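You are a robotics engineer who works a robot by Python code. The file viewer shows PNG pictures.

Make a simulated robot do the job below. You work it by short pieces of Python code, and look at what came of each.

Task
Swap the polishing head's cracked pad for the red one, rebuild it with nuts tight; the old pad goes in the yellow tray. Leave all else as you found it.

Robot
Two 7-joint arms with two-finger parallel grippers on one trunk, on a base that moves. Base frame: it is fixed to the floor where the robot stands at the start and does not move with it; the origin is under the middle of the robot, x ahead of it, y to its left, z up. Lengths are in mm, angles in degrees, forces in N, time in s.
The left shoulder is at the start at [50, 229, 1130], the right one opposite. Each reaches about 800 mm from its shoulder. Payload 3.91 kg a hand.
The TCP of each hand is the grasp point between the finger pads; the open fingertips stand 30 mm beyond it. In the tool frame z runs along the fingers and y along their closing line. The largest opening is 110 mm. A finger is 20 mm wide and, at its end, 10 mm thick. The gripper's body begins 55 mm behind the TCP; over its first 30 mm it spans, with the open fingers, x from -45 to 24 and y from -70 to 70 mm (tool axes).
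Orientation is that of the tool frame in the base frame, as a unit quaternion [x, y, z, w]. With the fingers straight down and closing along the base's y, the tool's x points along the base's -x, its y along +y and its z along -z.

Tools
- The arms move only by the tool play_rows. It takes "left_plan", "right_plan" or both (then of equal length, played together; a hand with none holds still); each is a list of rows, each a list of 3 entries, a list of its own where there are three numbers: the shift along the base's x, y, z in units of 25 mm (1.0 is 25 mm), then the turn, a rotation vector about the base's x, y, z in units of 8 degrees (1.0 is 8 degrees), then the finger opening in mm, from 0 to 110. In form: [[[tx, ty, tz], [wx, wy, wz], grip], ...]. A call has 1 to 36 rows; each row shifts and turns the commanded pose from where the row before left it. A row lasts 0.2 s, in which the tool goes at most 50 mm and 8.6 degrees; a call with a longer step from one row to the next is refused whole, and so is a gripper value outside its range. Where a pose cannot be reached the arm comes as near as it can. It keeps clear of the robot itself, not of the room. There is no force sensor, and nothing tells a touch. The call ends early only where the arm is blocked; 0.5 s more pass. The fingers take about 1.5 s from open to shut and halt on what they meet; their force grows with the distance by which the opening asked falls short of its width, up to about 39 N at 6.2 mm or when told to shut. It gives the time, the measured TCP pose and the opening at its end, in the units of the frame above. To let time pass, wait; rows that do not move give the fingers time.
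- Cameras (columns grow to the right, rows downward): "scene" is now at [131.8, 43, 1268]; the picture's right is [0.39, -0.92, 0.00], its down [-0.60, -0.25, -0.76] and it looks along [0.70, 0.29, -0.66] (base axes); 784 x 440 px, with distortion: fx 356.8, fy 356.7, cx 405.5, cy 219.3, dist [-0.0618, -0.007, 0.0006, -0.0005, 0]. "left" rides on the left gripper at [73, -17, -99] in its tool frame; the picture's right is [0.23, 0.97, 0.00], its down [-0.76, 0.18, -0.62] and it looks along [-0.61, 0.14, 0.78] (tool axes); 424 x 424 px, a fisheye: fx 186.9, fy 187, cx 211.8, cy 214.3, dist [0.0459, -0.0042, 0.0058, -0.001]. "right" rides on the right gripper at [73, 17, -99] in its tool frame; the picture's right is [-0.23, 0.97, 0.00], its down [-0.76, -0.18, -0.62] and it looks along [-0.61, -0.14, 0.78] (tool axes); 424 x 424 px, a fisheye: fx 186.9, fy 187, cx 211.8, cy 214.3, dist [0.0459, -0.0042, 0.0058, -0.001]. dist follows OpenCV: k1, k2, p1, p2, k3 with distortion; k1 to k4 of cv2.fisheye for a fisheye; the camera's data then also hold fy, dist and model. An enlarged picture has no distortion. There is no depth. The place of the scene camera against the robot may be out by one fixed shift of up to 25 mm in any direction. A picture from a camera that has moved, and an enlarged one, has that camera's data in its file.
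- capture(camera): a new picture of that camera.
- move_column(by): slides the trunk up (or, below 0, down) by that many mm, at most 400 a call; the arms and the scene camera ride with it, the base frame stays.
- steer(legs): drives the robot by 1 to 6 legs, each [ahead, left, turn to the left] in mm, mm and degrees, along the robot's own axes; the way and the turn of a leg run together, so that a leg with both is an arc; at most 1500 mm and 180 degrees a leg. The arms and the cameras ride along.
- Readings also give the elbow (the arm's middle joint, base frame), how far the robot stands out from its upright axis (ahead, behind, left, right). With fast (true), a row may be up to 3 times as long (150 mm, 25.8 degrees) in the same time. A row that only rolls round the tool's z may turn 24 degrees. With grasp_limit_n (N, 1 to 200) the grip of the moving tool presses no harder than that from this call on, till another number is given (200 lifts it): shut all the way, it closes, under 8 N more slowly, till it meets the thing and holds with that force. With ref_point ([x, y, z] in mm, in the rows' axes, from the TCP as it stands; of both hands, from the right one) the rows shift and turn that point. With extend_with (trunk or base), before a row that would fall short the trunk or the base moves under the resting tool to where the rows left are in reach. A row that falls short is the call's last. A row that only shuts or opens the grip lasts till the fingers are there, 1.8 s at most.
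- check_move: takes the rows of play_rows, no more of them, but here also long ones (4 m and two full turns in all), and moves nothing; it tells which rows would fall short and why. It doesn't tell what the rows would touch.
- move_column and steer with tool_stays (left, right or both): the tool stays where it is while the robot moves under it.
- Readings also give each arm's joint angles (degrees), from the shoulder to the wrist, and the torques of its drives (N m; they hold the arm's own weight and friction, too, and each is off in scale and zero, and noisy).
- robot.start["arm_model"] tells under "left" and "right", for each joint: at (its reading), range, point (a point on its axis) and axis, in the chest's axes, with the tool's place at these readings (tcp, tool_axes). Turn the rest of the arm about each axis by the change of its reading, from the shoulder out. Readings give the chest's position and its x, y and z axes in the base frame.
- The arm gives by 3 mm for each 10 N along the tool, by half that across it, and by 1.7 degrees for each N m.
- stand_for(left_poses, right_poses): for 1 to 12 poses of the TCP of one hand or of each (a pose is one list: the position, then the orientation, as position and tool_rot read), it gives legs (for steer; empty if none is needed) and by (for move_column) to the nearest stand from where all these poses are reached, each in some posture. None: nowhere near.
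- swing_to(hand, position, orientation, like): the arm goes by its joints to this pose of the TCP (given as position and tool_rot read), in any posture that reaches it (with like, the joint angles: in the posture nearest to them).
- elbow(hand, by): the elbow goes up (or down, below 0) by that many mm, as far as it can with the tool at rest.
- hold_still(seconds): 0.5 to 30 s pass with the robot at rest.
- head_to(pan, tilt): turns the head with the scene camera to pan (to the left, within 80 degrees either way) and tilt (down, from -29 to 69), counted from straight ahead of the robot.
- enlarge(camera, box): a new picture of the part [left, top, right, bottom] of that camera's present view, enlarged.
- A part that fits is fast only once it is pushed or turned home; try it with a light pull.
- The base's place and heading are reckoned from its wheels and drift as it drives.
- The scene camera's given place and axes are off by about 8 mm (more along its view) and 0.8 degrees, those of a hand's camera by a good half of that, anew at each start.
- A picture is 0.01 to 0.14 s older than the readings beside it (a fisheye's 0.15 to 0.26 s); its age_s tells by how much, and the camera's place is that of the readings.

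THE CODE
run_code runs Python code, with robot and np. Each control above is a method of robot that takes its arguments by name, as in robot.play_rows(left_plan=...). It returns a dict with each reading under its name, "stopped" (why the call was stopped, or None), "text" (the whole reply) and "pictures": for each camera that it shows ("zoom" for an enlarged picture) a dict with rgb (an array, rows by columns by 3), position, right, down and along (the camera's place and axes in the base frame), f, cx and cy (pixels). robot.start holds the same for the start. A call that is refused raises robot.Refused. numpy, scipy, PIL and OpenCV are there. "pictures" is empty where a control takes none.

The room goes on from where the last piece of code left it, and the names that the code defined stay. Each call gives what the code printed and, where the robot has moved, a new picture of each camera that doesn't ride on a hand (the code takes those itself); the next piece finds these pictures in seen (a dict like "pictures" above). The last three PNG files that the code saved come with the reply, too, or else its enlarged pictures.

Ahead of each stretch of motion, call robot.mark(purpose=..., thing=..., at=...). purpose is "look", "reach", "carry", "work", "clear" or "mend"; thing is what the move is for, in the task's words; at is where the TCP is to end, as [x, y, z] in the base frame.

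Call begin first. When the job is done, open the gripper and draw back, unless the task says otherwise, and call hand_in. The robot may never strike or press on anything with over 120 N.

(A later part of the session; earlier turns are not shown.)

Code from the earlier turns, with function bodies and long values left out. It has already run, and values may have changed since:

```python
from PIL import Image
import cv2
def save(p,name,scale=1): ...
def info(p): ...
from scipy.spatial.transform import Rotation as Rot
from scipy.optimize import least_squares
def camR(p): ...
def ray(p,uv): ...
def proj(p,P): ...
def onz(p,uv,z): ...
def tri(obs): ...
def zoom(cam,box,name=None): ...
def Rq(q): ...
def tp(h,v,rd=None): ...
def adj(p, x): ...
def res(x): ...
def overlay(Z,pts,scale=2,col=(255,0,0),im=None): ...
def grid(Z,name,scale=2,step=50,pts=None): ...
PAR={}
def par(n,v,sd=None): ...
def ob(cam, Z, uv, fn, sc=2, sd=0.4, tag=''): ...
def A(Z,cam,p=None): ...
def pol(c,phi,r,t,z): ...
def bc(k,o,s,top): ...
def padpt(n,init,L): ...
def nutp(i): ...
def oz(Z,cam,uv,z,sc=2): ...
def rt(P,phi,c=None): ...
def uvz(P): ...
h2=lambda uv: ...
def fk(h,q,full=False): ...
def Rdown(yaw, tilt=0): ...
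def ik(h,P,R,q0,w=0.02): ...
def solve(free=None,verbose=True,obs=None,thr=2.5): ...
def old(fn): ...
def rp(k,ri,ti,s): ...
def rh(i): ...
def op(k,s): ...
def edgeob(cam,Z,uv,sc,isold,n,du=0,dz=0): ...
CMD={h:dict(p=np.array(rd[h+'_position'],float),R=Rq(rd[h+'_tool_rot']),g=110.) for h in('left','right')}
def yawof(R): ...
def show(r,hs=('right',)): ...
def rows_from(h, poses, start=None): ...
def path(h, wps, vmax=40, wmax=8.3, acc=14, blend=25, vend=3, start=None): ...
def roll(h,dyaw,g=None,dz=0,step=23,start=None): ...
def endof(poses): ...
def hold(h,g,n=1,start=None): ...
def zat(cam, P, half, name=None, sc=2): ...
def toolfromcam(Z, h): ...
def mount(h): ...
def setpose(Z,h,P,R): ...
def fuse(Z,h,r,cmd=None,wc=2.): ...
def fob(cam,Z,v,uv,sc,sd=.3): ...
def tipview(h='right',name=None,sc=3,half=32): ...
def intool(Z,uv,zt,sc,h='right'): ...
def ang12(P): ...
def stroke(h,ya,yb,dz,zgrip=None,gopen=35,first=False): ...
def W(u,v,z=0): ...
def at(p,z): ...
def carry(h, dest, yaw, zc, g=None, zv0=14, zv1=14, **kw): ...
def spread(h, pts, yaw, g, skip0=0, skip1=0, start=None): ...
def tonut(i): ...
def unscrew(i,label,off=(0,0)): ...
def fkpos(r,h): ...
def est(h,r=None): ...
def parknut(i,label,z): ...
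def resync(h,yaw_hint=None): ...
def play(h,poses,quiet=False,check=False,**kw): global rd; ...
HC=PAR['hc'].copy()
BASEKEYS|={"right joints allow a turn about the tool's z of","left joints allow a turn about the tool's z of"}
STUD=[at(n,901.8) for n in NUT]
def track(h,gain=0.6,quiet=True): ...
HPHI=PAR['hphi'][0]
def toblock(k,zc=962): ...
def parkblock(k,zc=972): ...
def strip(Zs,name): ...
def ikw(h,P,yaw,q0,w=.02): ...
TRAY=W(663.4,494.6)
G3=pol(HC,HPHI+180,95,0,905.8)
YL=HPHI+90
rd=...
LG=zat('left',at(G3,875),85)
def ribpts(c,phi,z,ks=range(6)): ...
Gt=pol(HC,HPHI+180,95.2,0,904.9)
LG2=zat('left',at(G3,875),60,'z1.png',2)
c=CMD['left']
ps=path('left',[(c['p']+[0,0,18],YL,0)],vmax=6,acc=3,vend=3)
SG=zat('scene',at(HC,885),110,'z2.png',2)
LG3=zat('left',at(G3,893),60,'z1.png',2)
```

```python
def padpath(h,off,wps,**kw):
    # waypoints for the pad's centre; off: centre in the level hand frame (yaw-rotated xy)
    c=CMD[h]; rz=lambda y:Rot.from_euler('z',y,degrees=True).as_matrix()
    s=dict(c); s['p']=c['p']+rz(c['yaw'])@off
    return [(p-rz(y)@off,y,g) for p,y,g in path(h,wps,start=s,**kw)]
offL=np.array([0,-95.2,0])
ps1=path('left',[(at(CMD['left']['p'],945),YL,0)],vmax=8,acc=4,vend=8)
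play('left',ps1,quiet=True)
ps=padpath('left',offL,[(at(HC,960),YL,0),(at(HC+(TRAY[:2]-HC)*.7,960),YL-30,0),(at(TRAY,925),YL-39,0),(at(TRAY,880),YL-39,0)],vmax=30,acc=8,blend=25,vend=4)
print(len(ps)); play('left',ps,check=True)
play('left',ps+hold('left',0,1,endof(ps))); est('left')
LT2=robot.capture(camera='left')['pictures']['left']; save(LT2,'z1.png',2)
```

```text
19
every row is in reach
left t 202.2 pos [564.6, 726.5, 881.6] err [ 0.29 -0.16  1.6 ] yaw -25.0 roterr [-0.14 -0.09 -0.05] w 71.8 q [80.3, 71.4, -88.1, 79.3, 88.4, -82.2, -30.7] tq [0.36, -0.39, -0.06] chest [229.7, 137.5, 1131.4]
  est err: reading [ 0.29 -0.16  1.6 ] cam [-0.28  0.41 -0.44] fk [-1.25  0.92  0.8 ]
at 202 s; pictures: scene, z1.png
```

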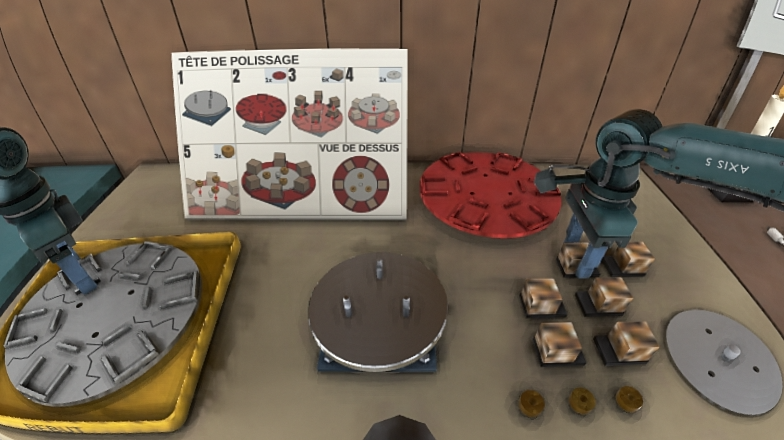

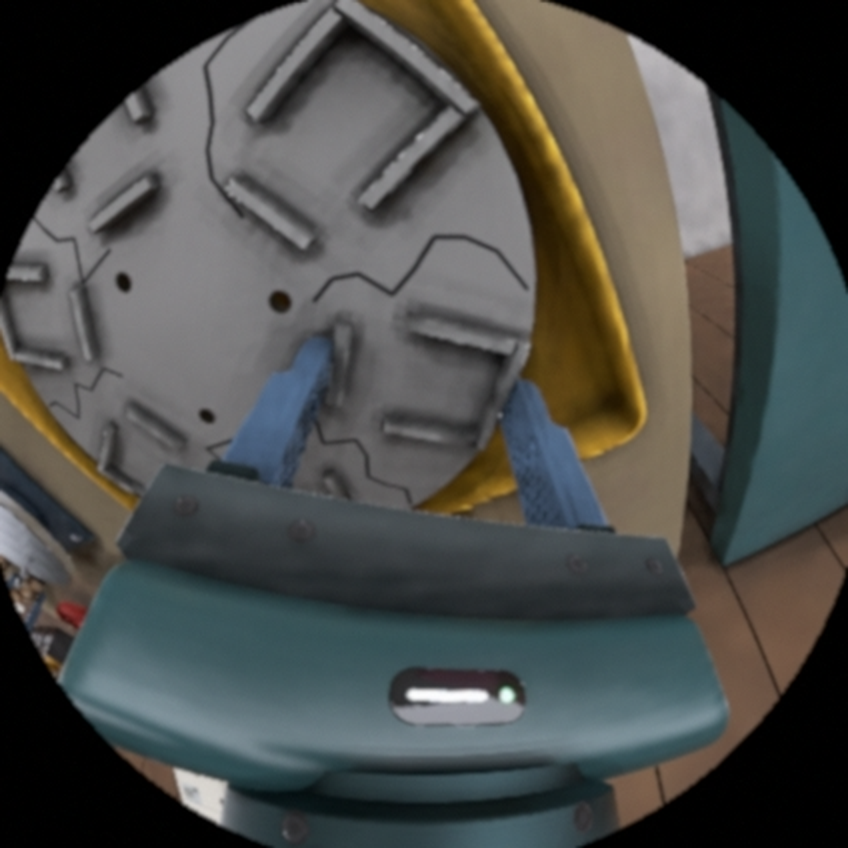

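```python
track('left',0.5)
ps=path('left',[(at(CMD['left']['p'],861),CMD['left']['yaw'],0)],vmax=8,acc=4,vend=1.5)
play('left',ps+hold('left',0,1,endof(ps))); est('left'); print(rd['left_joint torques'])
ST2=zoom('scene',[0,220,260,440]); grid(ST2,'z2.png',2)
```

```text
left t 203.3 pos [563.0, 726.5, 863.3] err [-1.31 -0.23  2.3 ] yaw -25.0 roterr [-0.11  0.02 -0.05] w 71.8 q [80.2, 70.7, -91.3, 78.3, 89.0, -79.0, -30.9] tq [0.21, 0.15, -0.02] chest [230.2, 136.3, 1131.5]
  est err: reading [-1.31 -0.23  2.3 ] cam [-0.57  0.15 -0.21] fk [-0.34  0.14  1.8 ]
[14.1, 1.23, 5.2, 0.08, 0.21, 0.15, -0.02]
at 203 s; pictures: scene, z2.png
```

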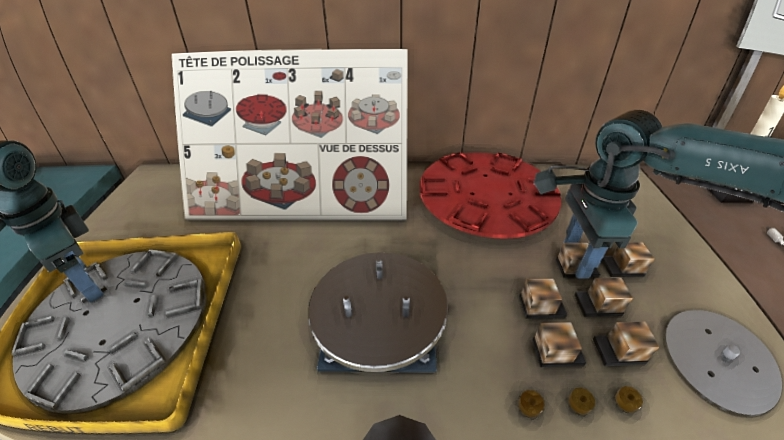

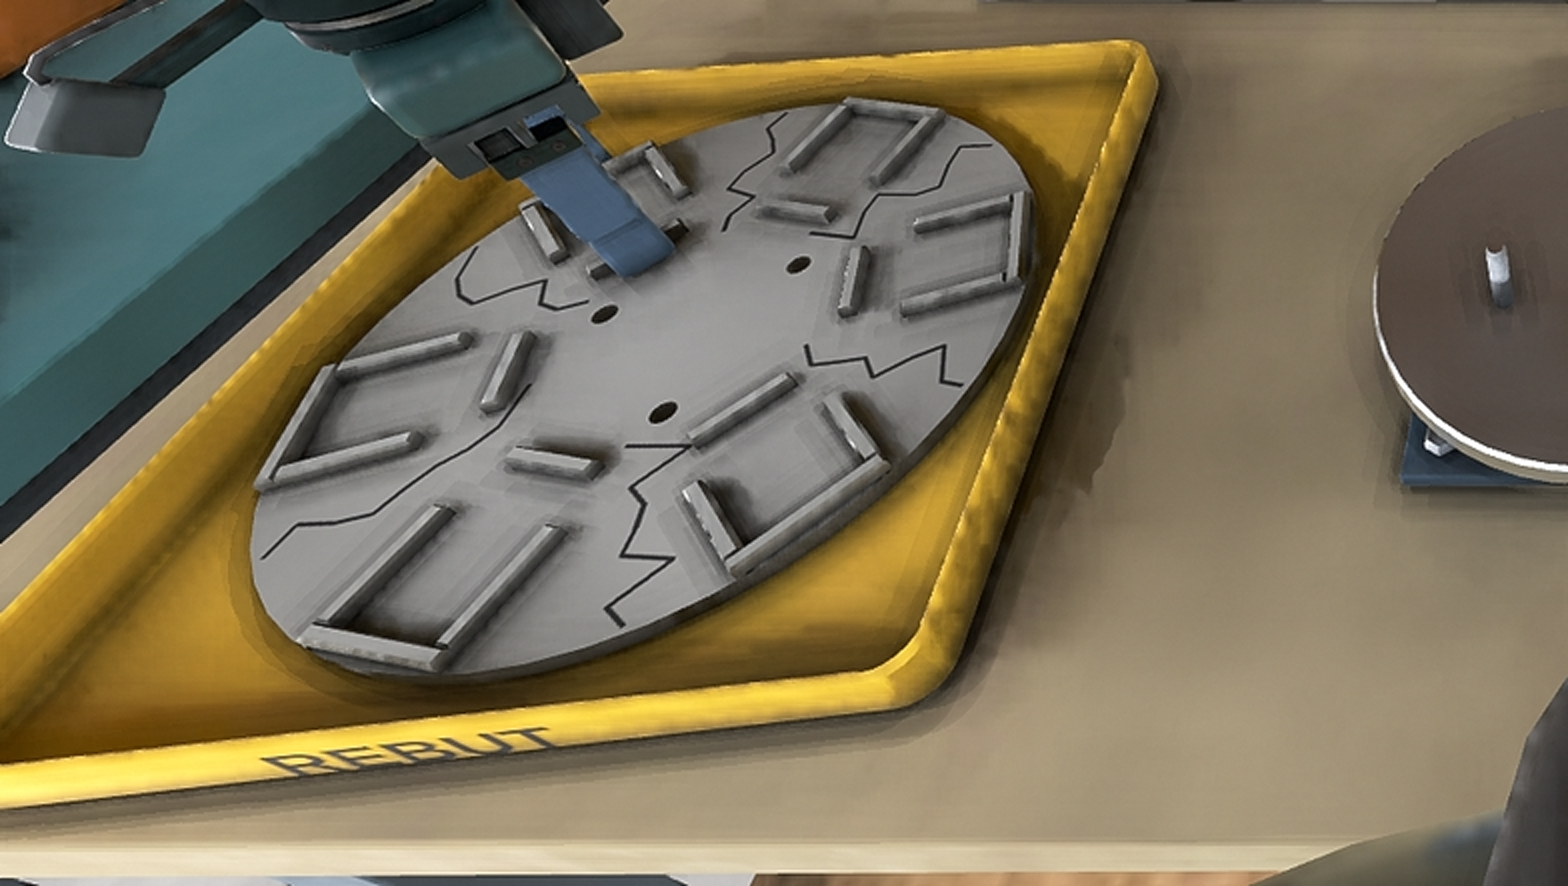

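```python
def play2(pl,pr,**kw):
    global rd
    n=max(len(pl),len(pr)); pl=pl+[pl[-1]]*(n-len(pl)); pr=pr+[pr[-1]]*(n-len(pr))
    rl,el=rows_from('left',pl); rr,er=rows_from('right',pr)
    t=robot.check_move(left_plan=rl,right_plan=rr)['text']; print(t)
    if 'short' in t: return
    rd=robot.play_rows(left_plan=rl,right_plan=rr,**kw); CMD['left'],CMD['right']=el,er
    extra=[k for k in rd if k not in BASEKEYS]
    if extra or rd.get('stopped'): print(rd['text']); raise RuntimeError
    show(rd,('left','right'))
robot.mark(purpose='clear',thing='cracked pad',at=CMD['left']['p'].tolist())
play('left',hold('left',82,1))
RC=PAR['rc'].copy(); RPHI=PAR['rphi'][0]; YR=RPHI-30
GR=pol(RC,RPHI+240,95.1,0,RC[2]+30)
robot.mark(purpose='reach',thing='red pad',at=GR.tolist())
cl,cr=CMD['left'],CMD['right']
pl=path('left',spread('left',[at(cl['p'],920),W(635,430,1005)],5,82,1,0),blend=30)
pr=path('right',[(at(cr['p'],925),cr['yaw'],50),(at(GR,930),YR,82),(at(GR,910),YR,82)],blend=18)
pr+=hold('right',82,2,endof(pr))
play2(pl,pr); est('right')
RG=zat('right',at(pol(RC,RPHI+240,60,0,0),859),105); fuse(RG,'right',rd,CMD['right']['p'],1)
holes=lambda c,phi,z:[pol(c,phi+210+120*i,41.86,0,z) for i in range(3)]
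Image.fromarray(overlay(A(RG,'right'),ribpts(RC,RPHI,RC[2])+holes(RC,RPHI,RC[2]),3)).save('z1.png')
SR=zat('scene',GR+[10,-10,-20],60)
Image.fromarray(overlay(A(SR,'scene'),ribpts(RC,RPHI,RC[2])+holes(RC,RPHI,RC[2])+[RG['tool'][0]+RG['tool'][1]@[x,s_*41.7,29.3] for x in(-9.8,9.8) for s_ in(-1,1)],2)).save('z2.png')
```

```text
left t 204.0 pos [563.4, 724.6, 862.0] err [-0.91 -2.13  1.  ] yaw -25.0 roterr [-0.25 -0.06 -0.05] w 82.1 q [80.0, 70.7, -91.2, 78.3, 89.2, -78.9, -30.9] tq [-0.33, -0.08, -0.11] chest [230.2, 136.1, 1131.5]
every row is in reach
left t 207.1 pos [511.7, 569.1, 1006.8] err [-0.41 -1.75  1.8 ] yaw 5.0 roterr [0.   0.   0.16] w 82.0 q [94.6, 77.5, -82.8, 116.5, 96.1, -99.9, 31.0] tq [-0.12, 0.04, -0.09] chest [230.2, 136.2, 1131.7]
right t 207.1 pos [848.4, 165.2, 909.9] err [ 1.03  0.44 -0.1 ] yaw -106.0 roterr [0.   0.   0.43] w 81.2 q [89.9, 13.3, -97.4, 50.5, -85.5, 84.2, -23.8] tq [-0.12, -0.12, 0.25] chest [230.2, 136.2, 1131.7]
  est err: reading [ 1.03  0.44 -0.1 ] cam [ 0.05  0.57 -1.03] fk [ 0.58  0.52 -0.01]
at 207 s; pictures: scene, z1.png, z2.png
```

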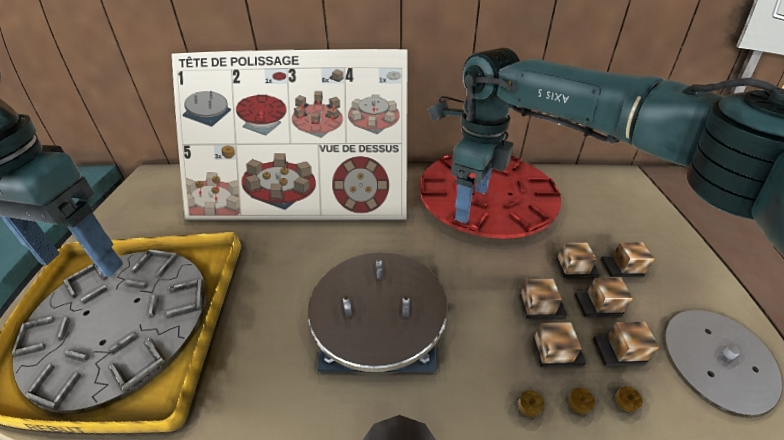

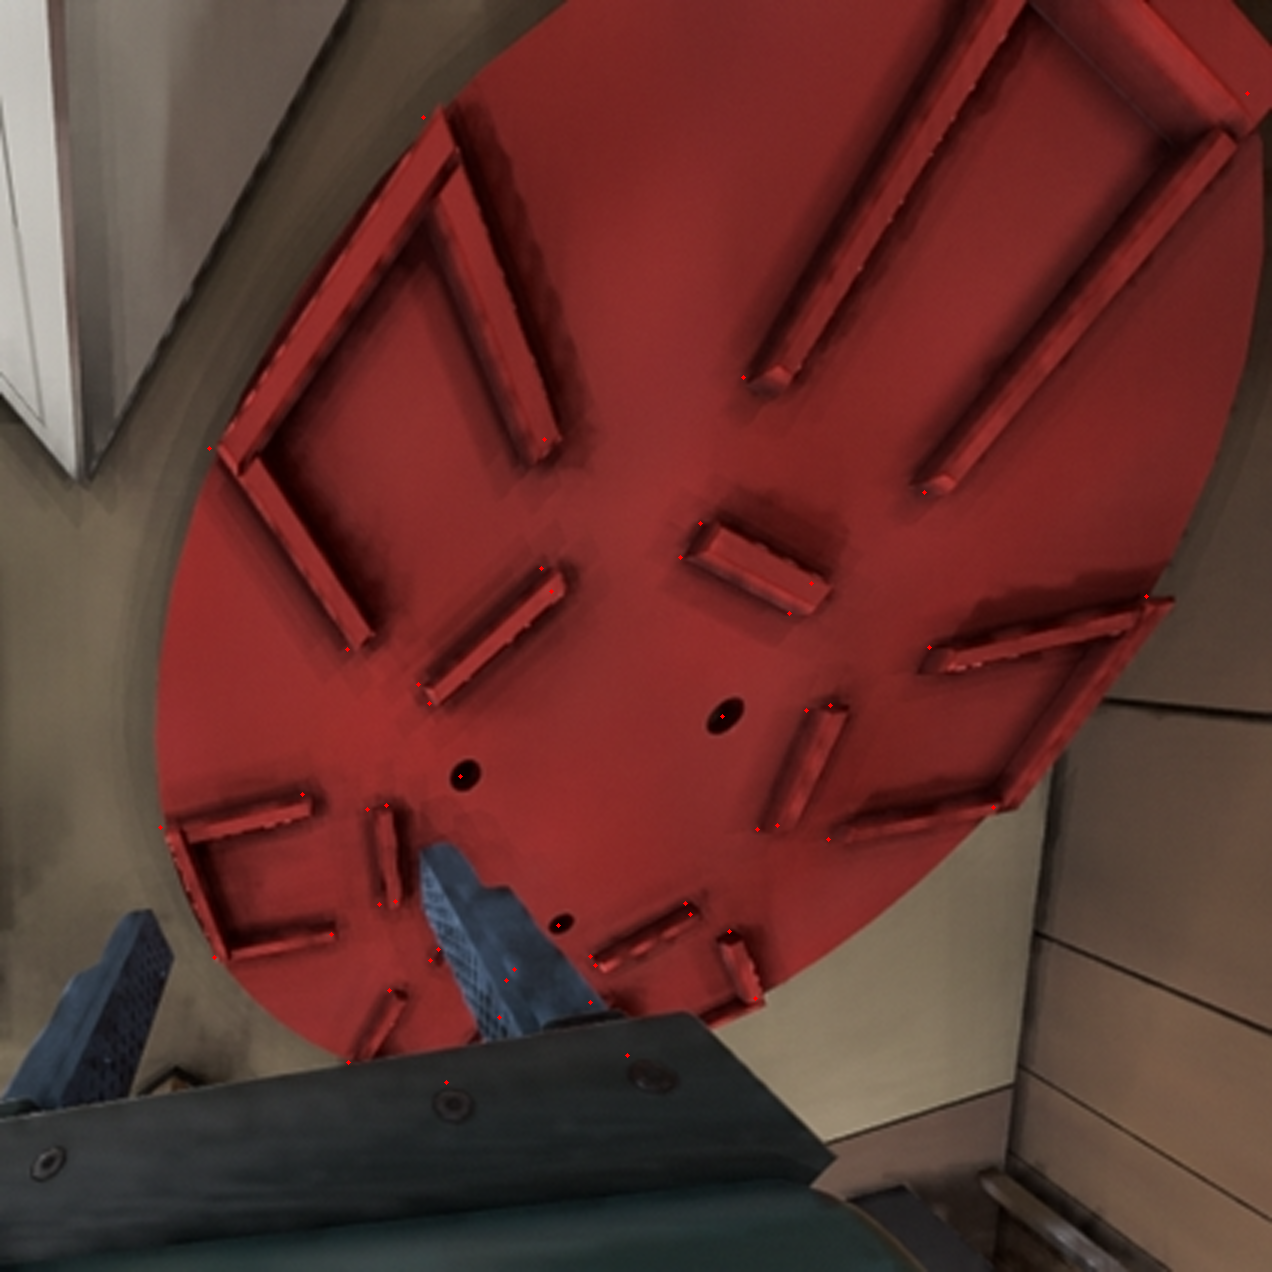

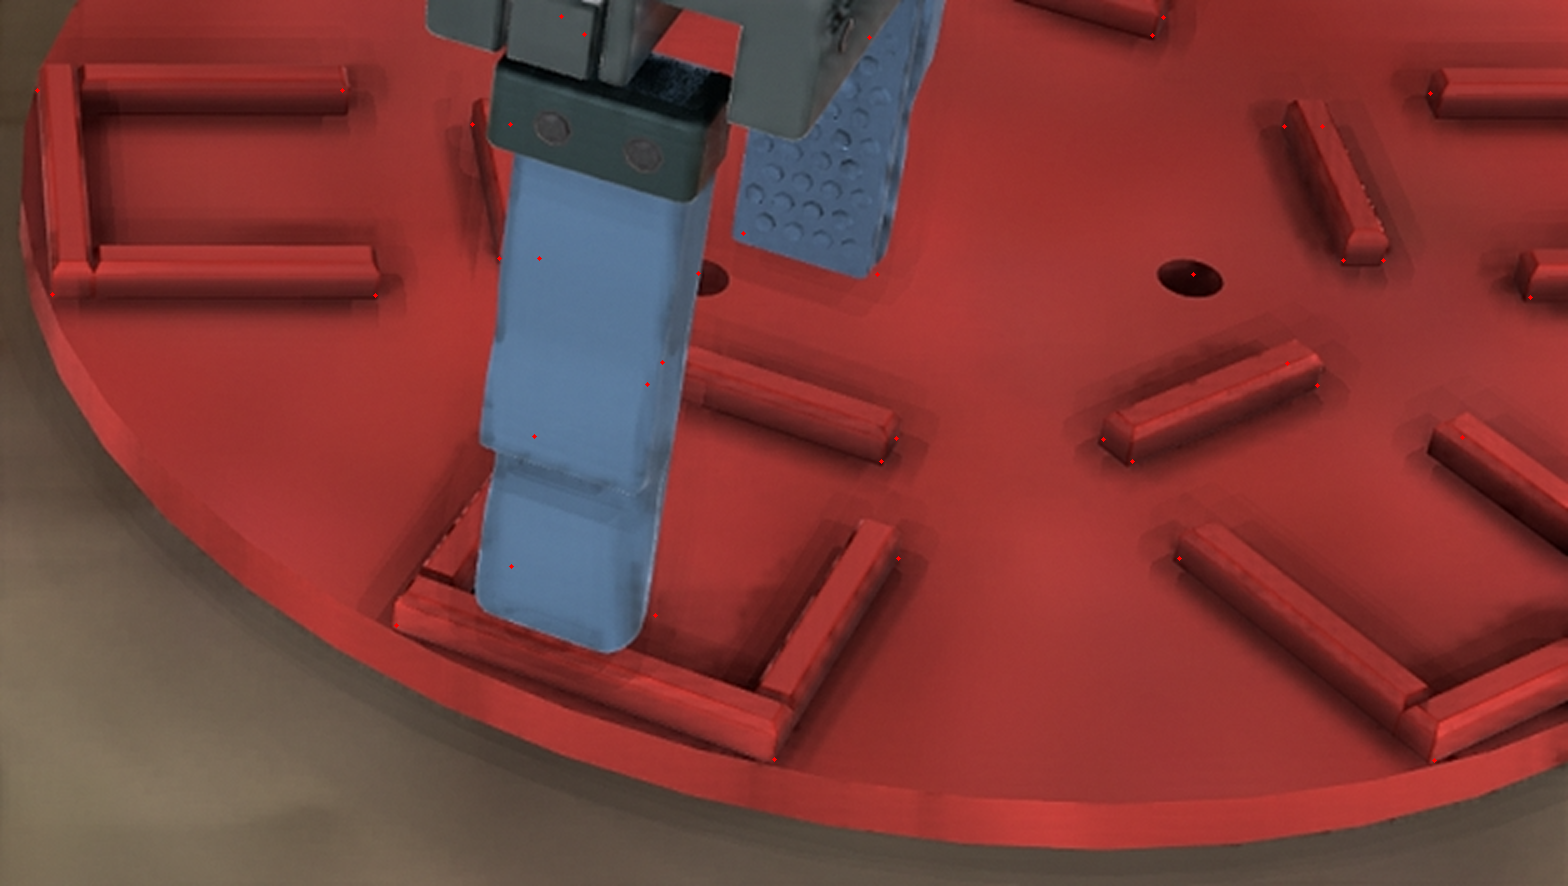

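```python
def holecontour(cam,P,half=11,tool=None,mode='dark'):
    Z=zat(cam,P,half)
    if tool is not None: setpose(Z,cam,*tool)
    Za=A(Z,cam); im=np.asarray(Z['rgb']).astype(float); u=proj(Za,P)[0]
    f=cv2.GaussianBlur(im[...,0]-(0 if mode=='dark' else im[...,1]),(0,0),1.2)
    rpx=4.7/np.linalg.norm(P-Za['position'])*Z['f']
    yy,xx=np.mgrid[:f.shape[0],:f.shape[1]]; d=np.hypot(xx-u[0],yy-u[1])
    bg=np.median(f[(d>1.6*rpx)&(d<2.1*rpx)]); fg=np.percentile(f[d<rpx*1.2],25)
    m=((f<(fg+bg)/2+0.1*(bg-fg))&(d<2.0*rpx)).astype(np.uint8)
    cs,_=cv2.findContours(m,cv2.RETR_EXTERNAL,cv2.CHAIN_APPROX_NONE); c=max(cs,key=cv2.contourArea)[:,0].astype(float)
    el=cv2.fitEllipse(c.astype(np.float32)); vis=np.ascontiguousarray(Z['rgb']).copy(); cv2.ellipse(vis,el,(0,255,0),1); cv2.circle(vis,tuple(int(round(x)) for x in u),2,(255,255,0),-1)
    Q=onz(Za,c,P[2]); s=least_squares(lambda x:np.linalg.norm(Q[:,:2]-x[:2],axis=1)-x[2],[*P[:2],4.6],loss='soft_l1',f_scale=.1)
    X=np.r_[s.x[:2],P[2]]; d=X-Za['position']
    return dict(o=Za['position'],d=d/np.linalg.norm(d),X=X,r=s.x[2],vis=vis)
def fitholes(Hs,x0,idx=(0,1,2),zsd=100):
    def f(x):
        hs=holes(x[:2],x[3],x[2]); return np.r_[np.concatenate([np.cross(H['d'],hs[i]-H['o']) for H,i in zip(Hs,idx)])/.15,(x[2]-x0[2])/zsd]
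    s=least_squares(f,x0); return s.x,np.sqrt(np.diag(np.linalg.inv(s.jac.T@s.jac))),np.abs(s.fun).max()*.15
Hs=[holecontour('right',P,tool=RG['tool']) for P in holes(RC,RPHI,RC[2])]
Image.fromarray(np.hstack([H['vis'] for H in Hs])).save('z1.png')
print([(H['X'],round(H['r'],2)) for H in Hs]); print(fitholes(Hs,np.r_[RC,RPHI]),RC,RPHI)
H2=holecontour('scene',holes(RC,RPHI,RC[2])[1]); print(H2['X'],H2['r'])
```

```text
[(array([911.24, 167.9 , 859.06]), np.float64(4.65)), (array([928.73,  98.1 , 859.06]), np.float64(4.62)), (array([980.25, 148.11, 859.06]), np.float64(4.59))]
(array([940.61, 137.21, 857.7 , -75.94]), array([0.16, 0.22, 0.35, 0.13]), np.float64(0.046678692507029496)) [938.81 138.62 859.06] -75.95244092160003
[926.    98.75 859.06] 4.622628952488326
at 207 s; pictures: z1.png
```

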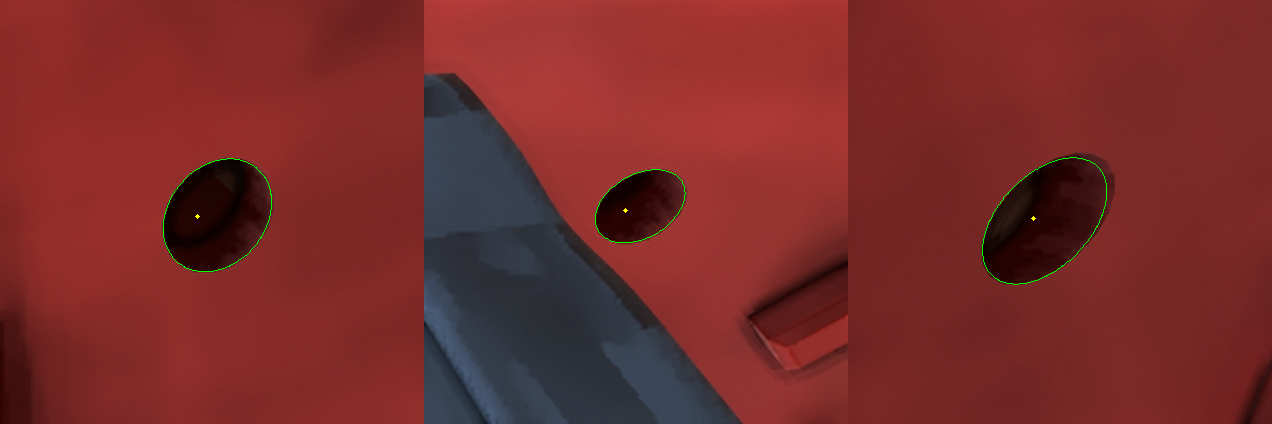

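```python
def holecontour(cam,P,half=11,tool=None,frac=0.75):
    Z=zat(cam,P,half)
    if tool is not None: setpose(Z,cam,*tool)
    Za=A(Z,cam); im=np.asarray(Z['rgb']).astype(float); u=proj(Za,P)[0]
    f=cv2.GaussianBlur(im[...,0],(0,0),1.0)
    rpx=4.7/np.linalg.norm(P-Za['position'])*Z['f']
    yy,xx=np.mgrid[:f.shape[0],:f.shape[1]]; d=np.hypot(xx-u[0],yy-u[1])
    bg=np.median(f[(d>1.6*rpx)&(d<2.1*rpx)]); fg=np.percentile(f[d<rpx*1.2],25)
    m=((f<fg+frac*(bg-fg))&(d<2.0*rpx)).astype(np.uint8)
    cs,_=cv2.findContours(m,cv2.RETR_EXTERNAL,cv2.CHAIN_APPROX_NONE)
    cs=[c for c in cs if cv2.contourArea(c)>0.3*rpx**2]
    c=min(cs,key=lambda c:np.linalg.norm(c[:,0].mean(0)-u))[:,0].astype(float)
    Q=onz(Za,c,P[2]); s=least_squares(lambda x:np.linalg.norm(Q[:,:2]-x[:2],axis=1)-x[2],[*Q[:,:2].mean(0),4.6],loss='soft_l1',f_scale=.05)
    X=np.r_[s.x[:2],P[2]]; d=X-Za['position']
    vis=np.ascontiguousarray(Z['rgb']).copy()
    for q in proj(Za,[X+s.x[2]*np.array([np.cos(a),np.sin(a),0]) for a in np.linspace(0,6.28,30)]): cv2.circle(vis,tuple(int(round(x)) for x in q),1,(0,255,0),-1)
    cv2.circle(vis,tuple(int(round(x)) for x in u),2,(255,255,0),-1)
    return dict(o=Za['position'],d=d/np.linalg.norm(d),X=X,r=s.x[2],vis=vis)
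Hs=[holecontour('right',P,tool=RG['tool']) for P in holes(RC+[1.5,-1,-1],RPHI,858)]
print([(H['X'],round(H['r'],2)) for H in Hs]); x,sd,e=fitholes(Hs,np.r_[RC,RPHI]); print(x,sd,e)
Image.fromarray(np.hstack([H['vis'] for H in Hs])).save('z1.png')
RC2=x[:3].copy(); RPHI2=x[3]
CMD['right']['p']=RG['tool'][0].copy()
GR=pol(RC2,RPHI2+240,95.1,0,RC2[2]+29.6); print(GR,CMD['right']['p'])
play('right',path('right',[(GR,YR,78)],vmax=10,acc=6,vend=1.5))
play('right',hold('right',0,2)); est('right')
RG2=zat('right',at(GR,858),60,'z2.png',2); fuse(RG2,'right',rd,CMD['right']['p'],1)
Hs2=[holecontour('right',P,tool=RG2['tool']) for P in holes(RC2,RPHI2,RC2[2])]
print(fitholes(Hs2,np.r_[RC2,RPHI2]),RG2['tool'][0])
SR=zat('scene',GR+[0,0,-25],45,'z3.png',2)
```

```text
[(array([911.48, 167.43, 858.  ]), np.float64(4.75)), (array([929.1 ,  97.13, 858.  ]), np.float64(4.75)), (array([981.05, 147.56, 858.  ]), np.float64(4.72))]
[940.63 137.25 857.78 -75.92] [0.16 0.22 0.35 0.13] 0.036038452457560766
[849.18 163.34 887.38] [847.73 165.1  909.62]
right t 208.3 pos [849.6, 163.0, 888.3] err [ 0.42 -0.34  0.92] yaw -106.0 roterr [0.   0.   0.01] w 78.0 q [87.8, 13.0, -97.9, 49.3, -86.2, 82.2, -24.2] tq [-0.19, -0.06, 0.21] chest [230.1, 136.3, 1131.7]
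right t 209.4 pos [849.4, 163.3, 888.2] err [ 0.22 -0.04  0.82] yaw -106.0 roterr [ 0.    0.   -0.15] w 72.0 q [87.7, 12.9, -97.9, 49.1, -86.2, 82.3, -24.3] tq [-0.55, -0.46, 0.19] chest [229.9, 136.2, 1131.7]
  est err: reading [ 0.22 -0.04  0.82] cam [-0.73  0.33 -0.95] fk [-0.04 -0.18  0.  ]
(array([940.67, 137.72, 857.51, -76.07]), array([0.15, 0.22, 0.31, 0.13]), np.float64(0.04287208557080646)) [849.01 163.43 887.34]
at 209 s; pictures: scene, z1.png, z2.png, z3.png
```

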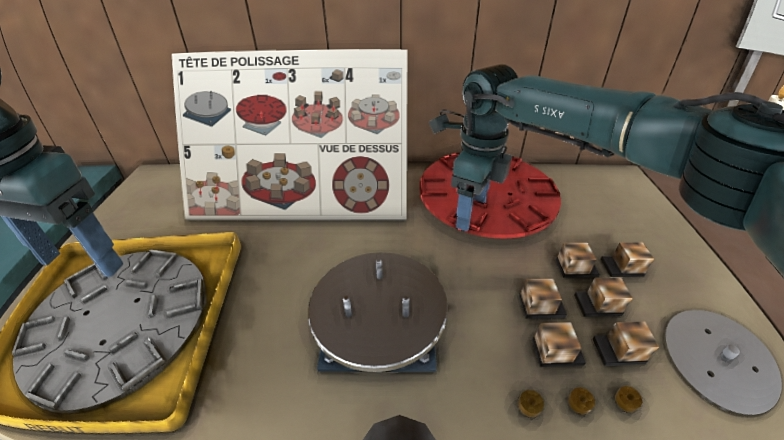

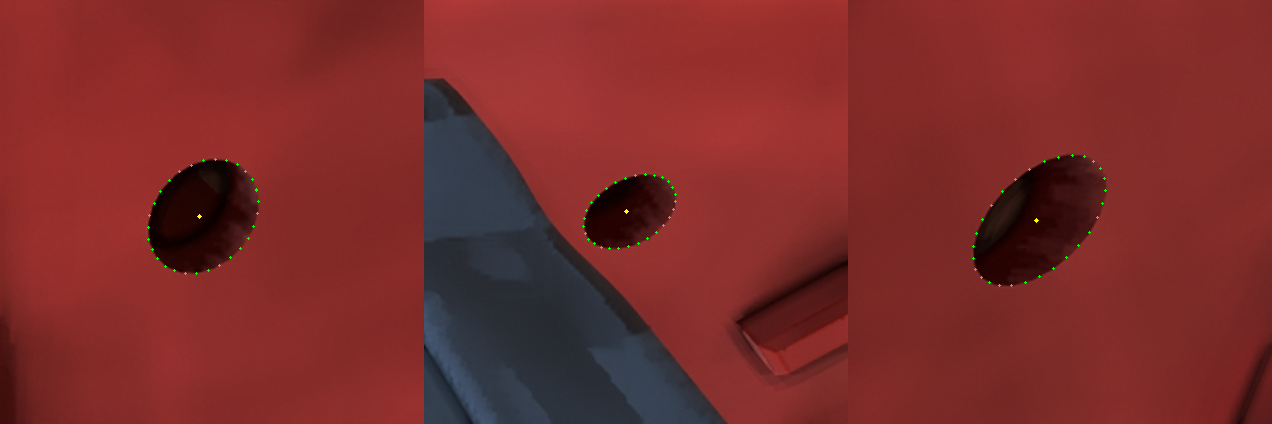

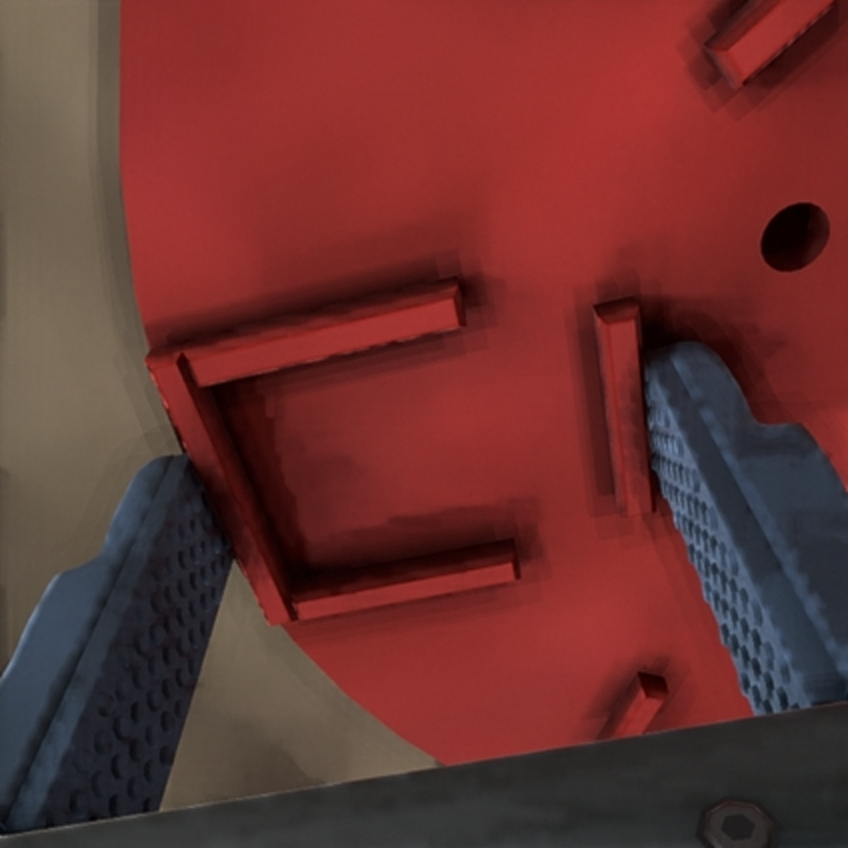

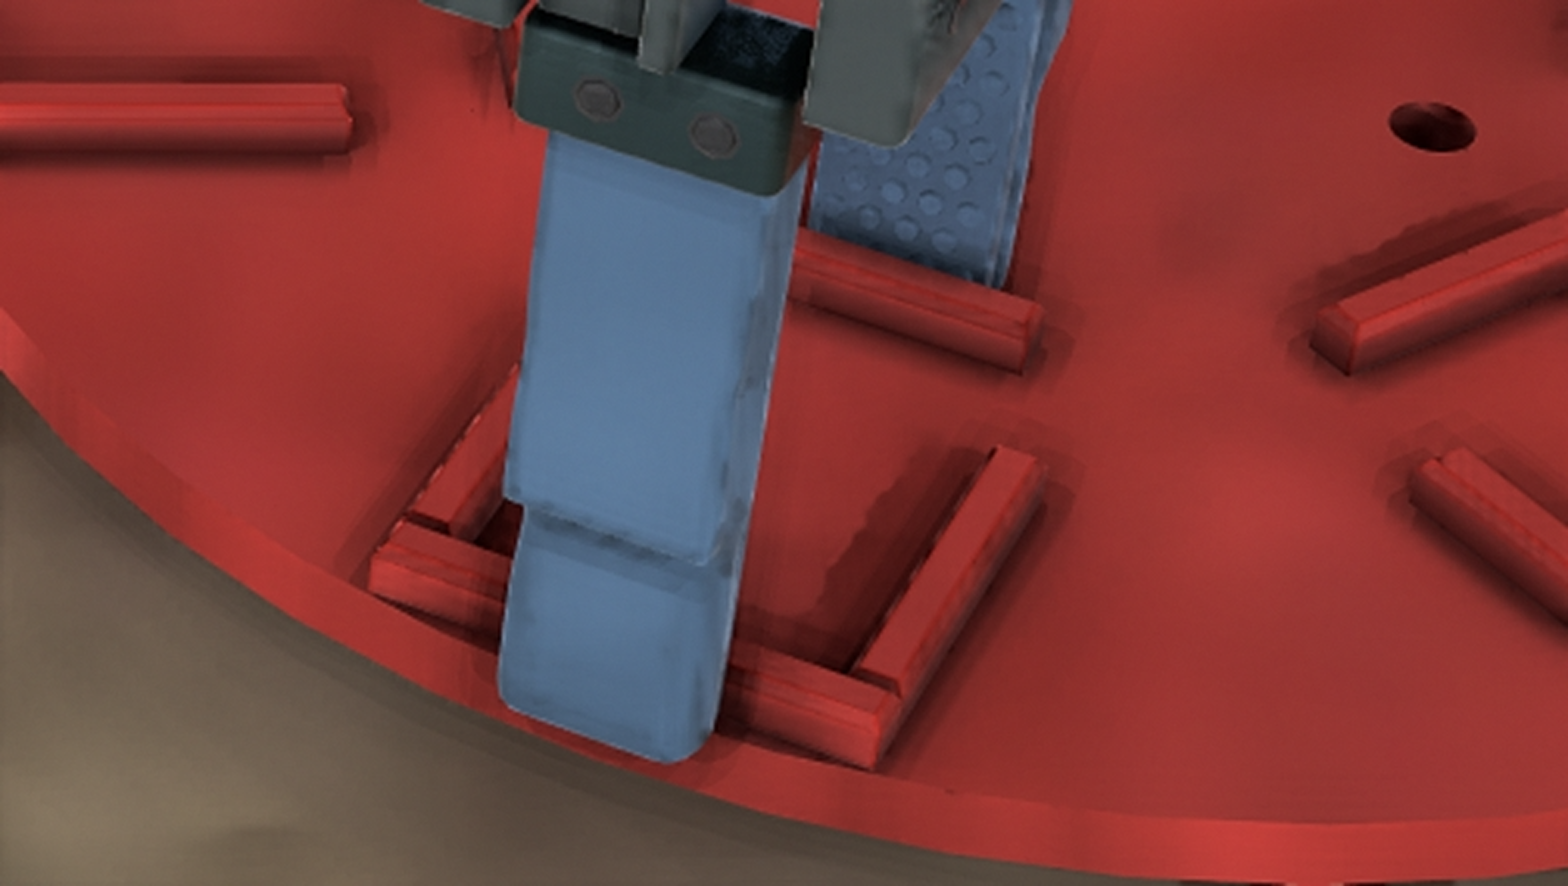

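```python
GH=pol(HC,HPHI+240,95.1,0,905)
robot.mark(purpose='carry',thing='red pad',at=GH.tolist())
c=CMD['right']
ps=path('right',[(c['p']+[0,0,20],YR,0)],vmax=7,acc=3,vend=3)
play('right',ps+hold('right',0,1,endof(ps))); est('right')
RG3=zat('right',at(GR,878),60,'z2.png',2); fuse(RG3,'right',rd,CMD['right']['p'],1)
Hs3=[holecontour('right',P,tool=RG3['tool']) for P in holes(RC2,RPHI2,RC2[2]+19)]
def holes_in_tool(Hs,tool,zt=29.8):
    P,R=tool; out=[]
    for H in Hs:
        o=(H['o']-P)@R; d=H['d']@R; out.append(o+d*(zt-o[2])/d[2])
    return np.array(out)
print(holes_in_tool(Hs2,RG2['tool'])); print(holes_in_tool(Hs3,RG3['tool']))
```

```text
right t 210.6 pos [848.3, 161.9, 907.9] err [-0.88 -1.44  0.52] yaw -106.0 roterr [0.37 0.28 0.01] w 72.0 q [89.6, 13.6, -97.1, 50.2, -85.3, 84.2, -24.1] tq [-0.57, -0.23, 0.22] chest [230.7, 136.2, 1131.7]
  est err: reading [-0.88 -1.44  0.52] cam [-1.5   0.72 -0.8 ] fk [-0.   -0.53  0.67]
[[ 21.61  58.91  29.8 ]
 [-41.22  95.14  29.8 ]
 [ 21.48 131.36  29.8 ]]
[[ 21.6   58.9   29.8 ]
 [-41.22  95.16  29.8 ]
 [ 21.53 131.44  29.8 ]]
at 211 s; pictures: scene, z2.png
```

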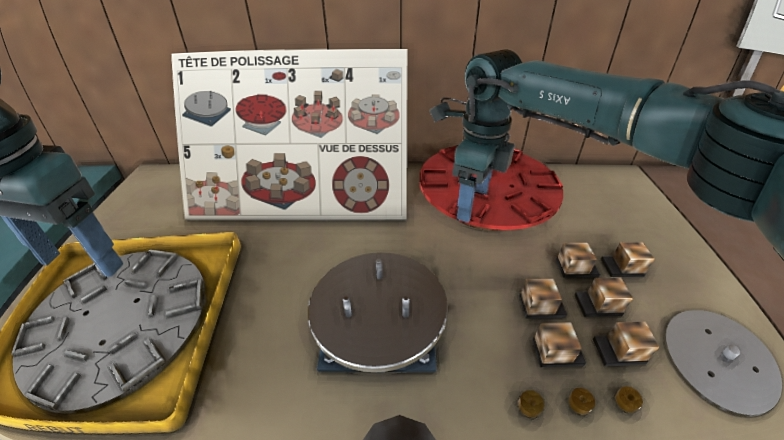

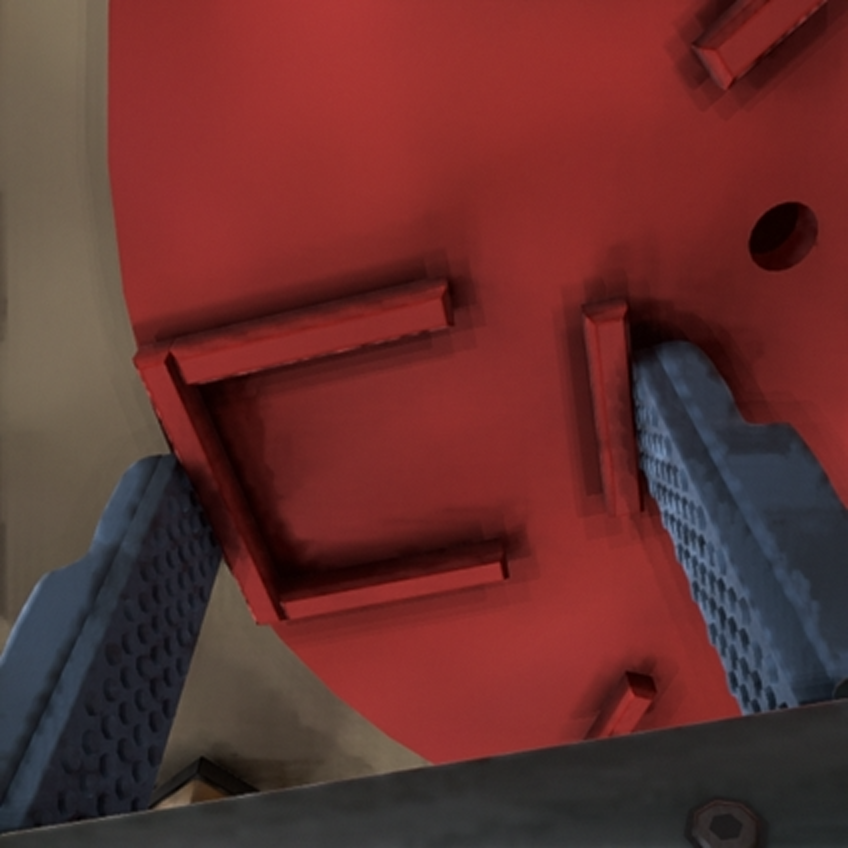

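```python
LS=zat('left',at(HC,895),60); LStool=toolfromcam(LS,'left'); setpose(LS,'left',*LStool)
Image.fromarray(overlay(A(LS,'left'),STUD,3)).save('z1.png')
SS=zat('scene',at(HC,898),45)
Image.fromarray(overlay(A(SS,'scene'),STUD,2)).save('z2.png')
LF0=robot.capture(camera='left')['pictures']['left']; SF0=robot.capture(camera='scene')['pictures']['scene']
SREF=zoom('scene',[320,150,410,220]); SREF2=zoom('scene',[500,320,660,430]); LREF=zoom('left',[150,100,300,250])
save(LF0,'z3.png',2)
```

```text
at 211 s; pictures: z1.png, z2.png, z3.png
```

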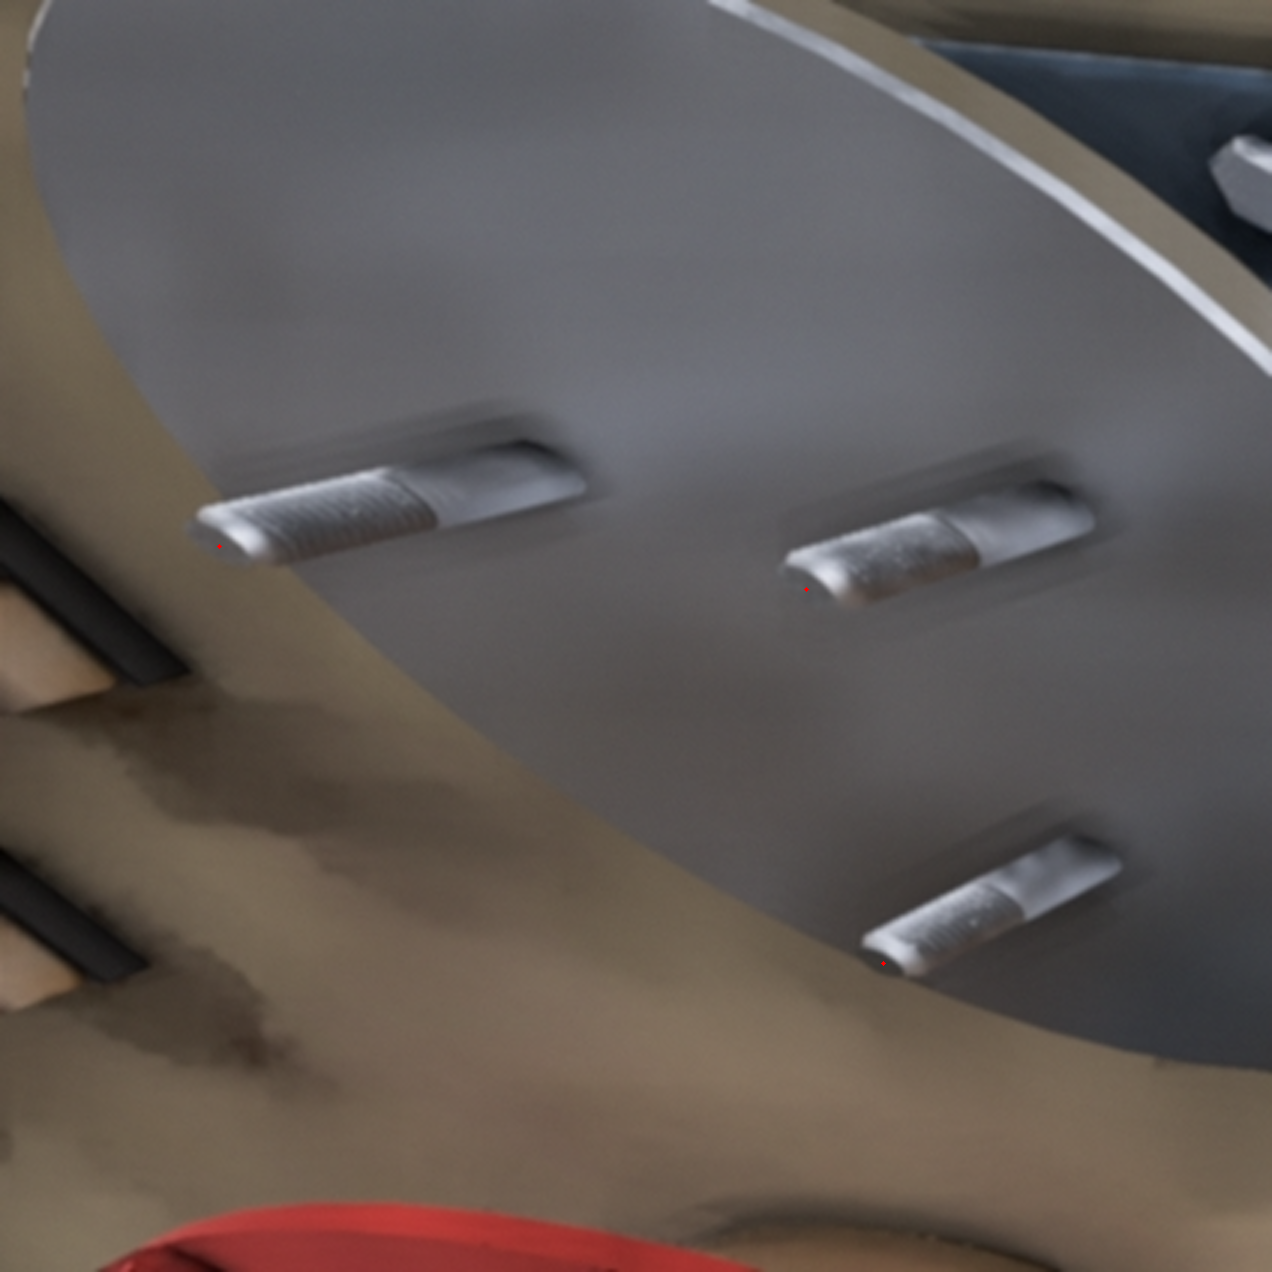

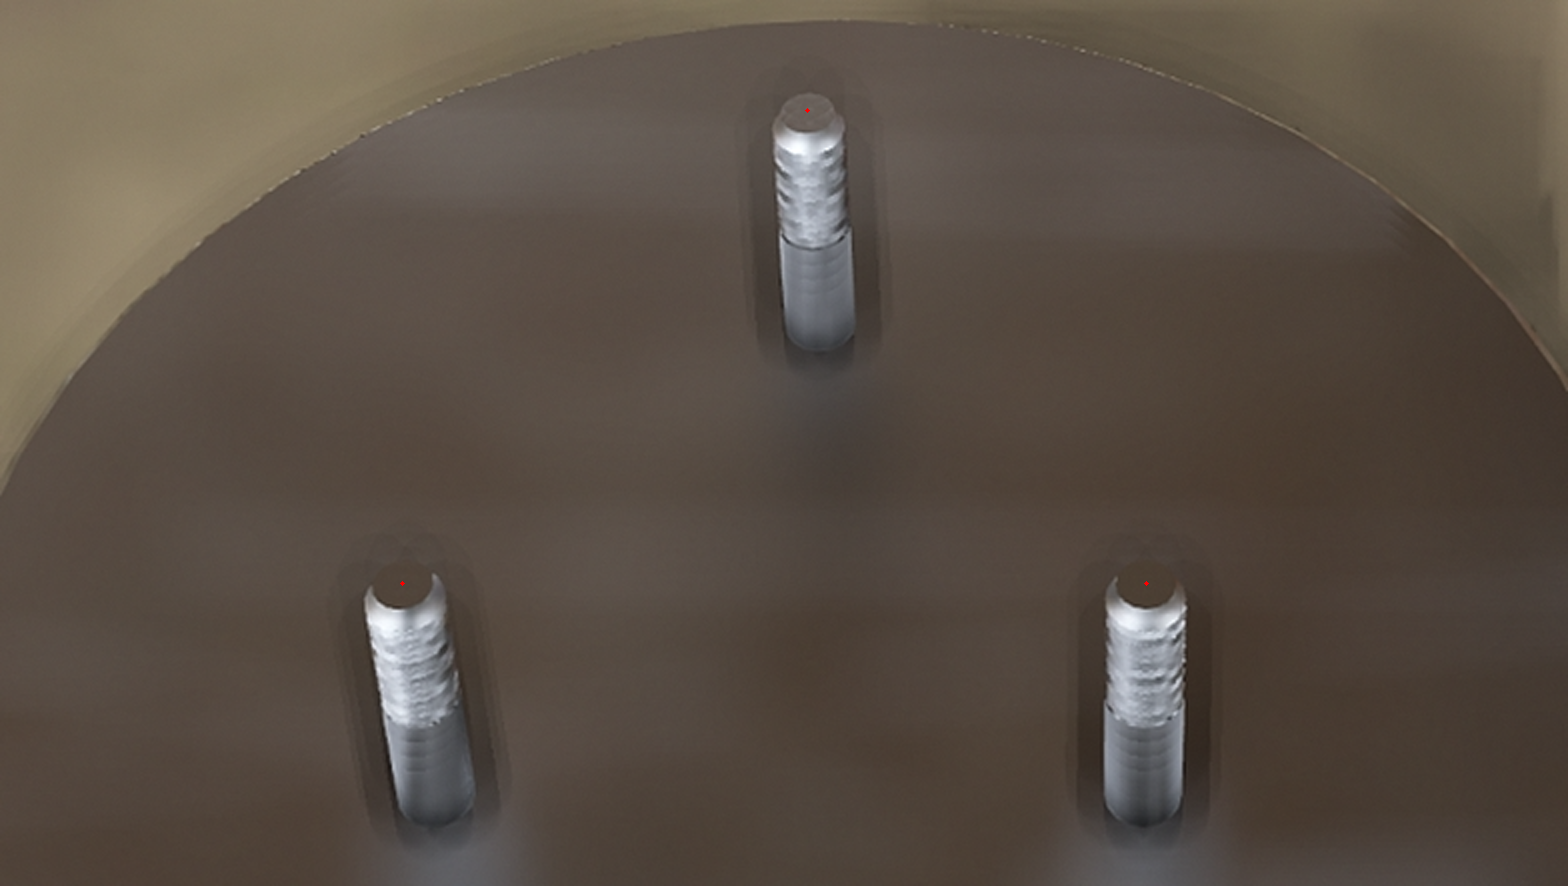

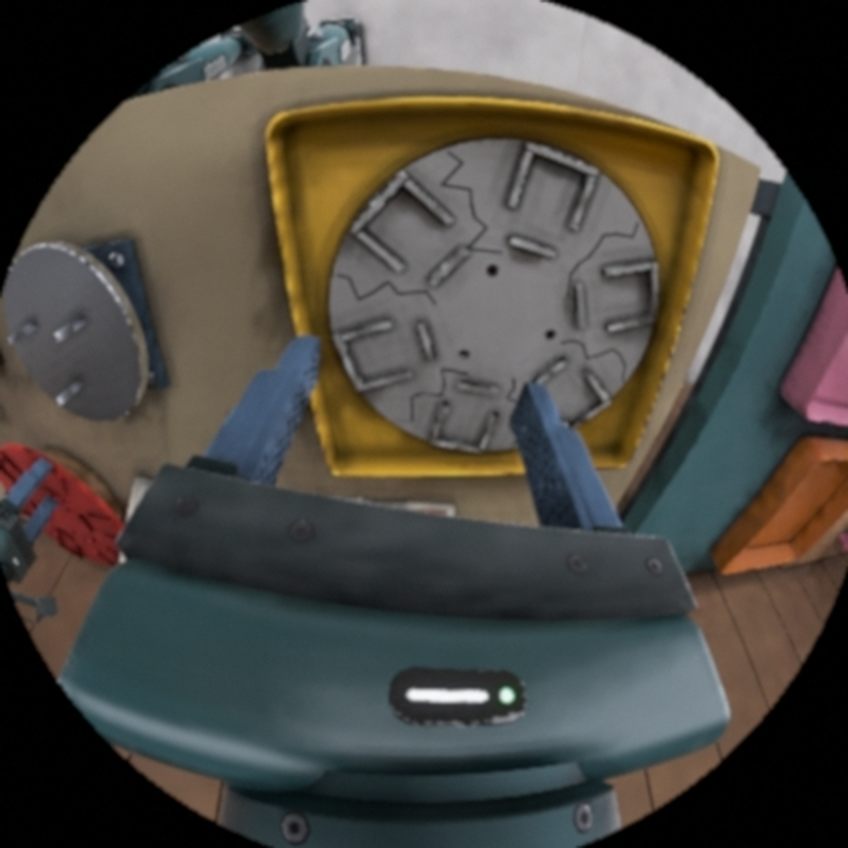

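```python
track('right',0.6)
offR=Rot.from_euler('z',-YR,degrees=True).as_matrix()@np.array([91.66,-25.62,0])
SAG=Rot.from_rotvec(np.radians([-.37,-.28,0])).as_matrix()
cc=CMD['right']['p']+[91.66,-25.62,0]
ps=padpath('right',offR,[(W(905,-93,950),YR,0),(W(820,-75,958),YR,0),(at(HC,958),YR,0),(at(HC,945),YR,0)],vmax=28,acc=7,blend=30,vend=2)
n=len(ps); ps=[(p,y,g,Rot.from_rotvec(np.radians([-.37,-.28,0])*min(1,(i+1)/6)).as_matrix()@Rdown(y)) for i,(p,y,g) in enumerate(ps)]
play('right',ps,check=True)
play('right',ps+hold('right',0,2,endof(ps))); est('right')
RH=zat('right',at(pol(HC,HPHI+240,40,0,0),915),75); fuse(RH,'right',rd,CMD['right']['p'],1)
Hs4=[holecontour('right',P,tool=RH['tool']) for P in holes(HC,HPHI,915)]
HT=holes_in_tool(Hs4,RH['tool']); print(HT); HW=RH['tool'][0]+HT@RH['tool'][1].T; print('holes - studs',HW-STUD)
Image.fromarray(np.hstack([H['vis'] for H in Hs4])).save('z1.png')
SS2=zat('scene',at(HC,910),45); Image.fromarray(overlay(A(SS2,'scene'),[at(s,915) for s in STUD],2)).save('z2.png')
LS2=zat('left',at(HC,910),60); Image.fromarray(overlay(A(LS2,'left'),[at(s,915) for s in STUD],2)).save('z3.png')
```

```text
every row is in reach
right t 214.9 pos [535.9, 290.4, 945.9] err [ 1.5  -0.95  0.9 ] yaw -106.0 roterr [0.1  0.07 0.01] w 72.0 q [96.9, 1.8, -95.2, 101.1, -84.3, 84.1, 38.3] tq [-0.61, 0.13, 0.22] chest [231.3, 135.8, 1129.6]
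  est err: reading [ 1.5  -0.95  0.9 ] cam [1.44 0.51 0.08] fk [ 2.54 -0.58 -0.32]
[[ 21.73  58.88  29.8 ]
 [-41.15  95.09  29.8 ]
 [ 21.2  130.91  29.8 ]]
holes - studs [[ 1.07  0.02 13.91]
 [ 1.11 -0.02 14.17]
 [ 0.5  -0.24 14.18]]
at 215 s; pictures: scene, z1.png, z2.png, z3.png
```

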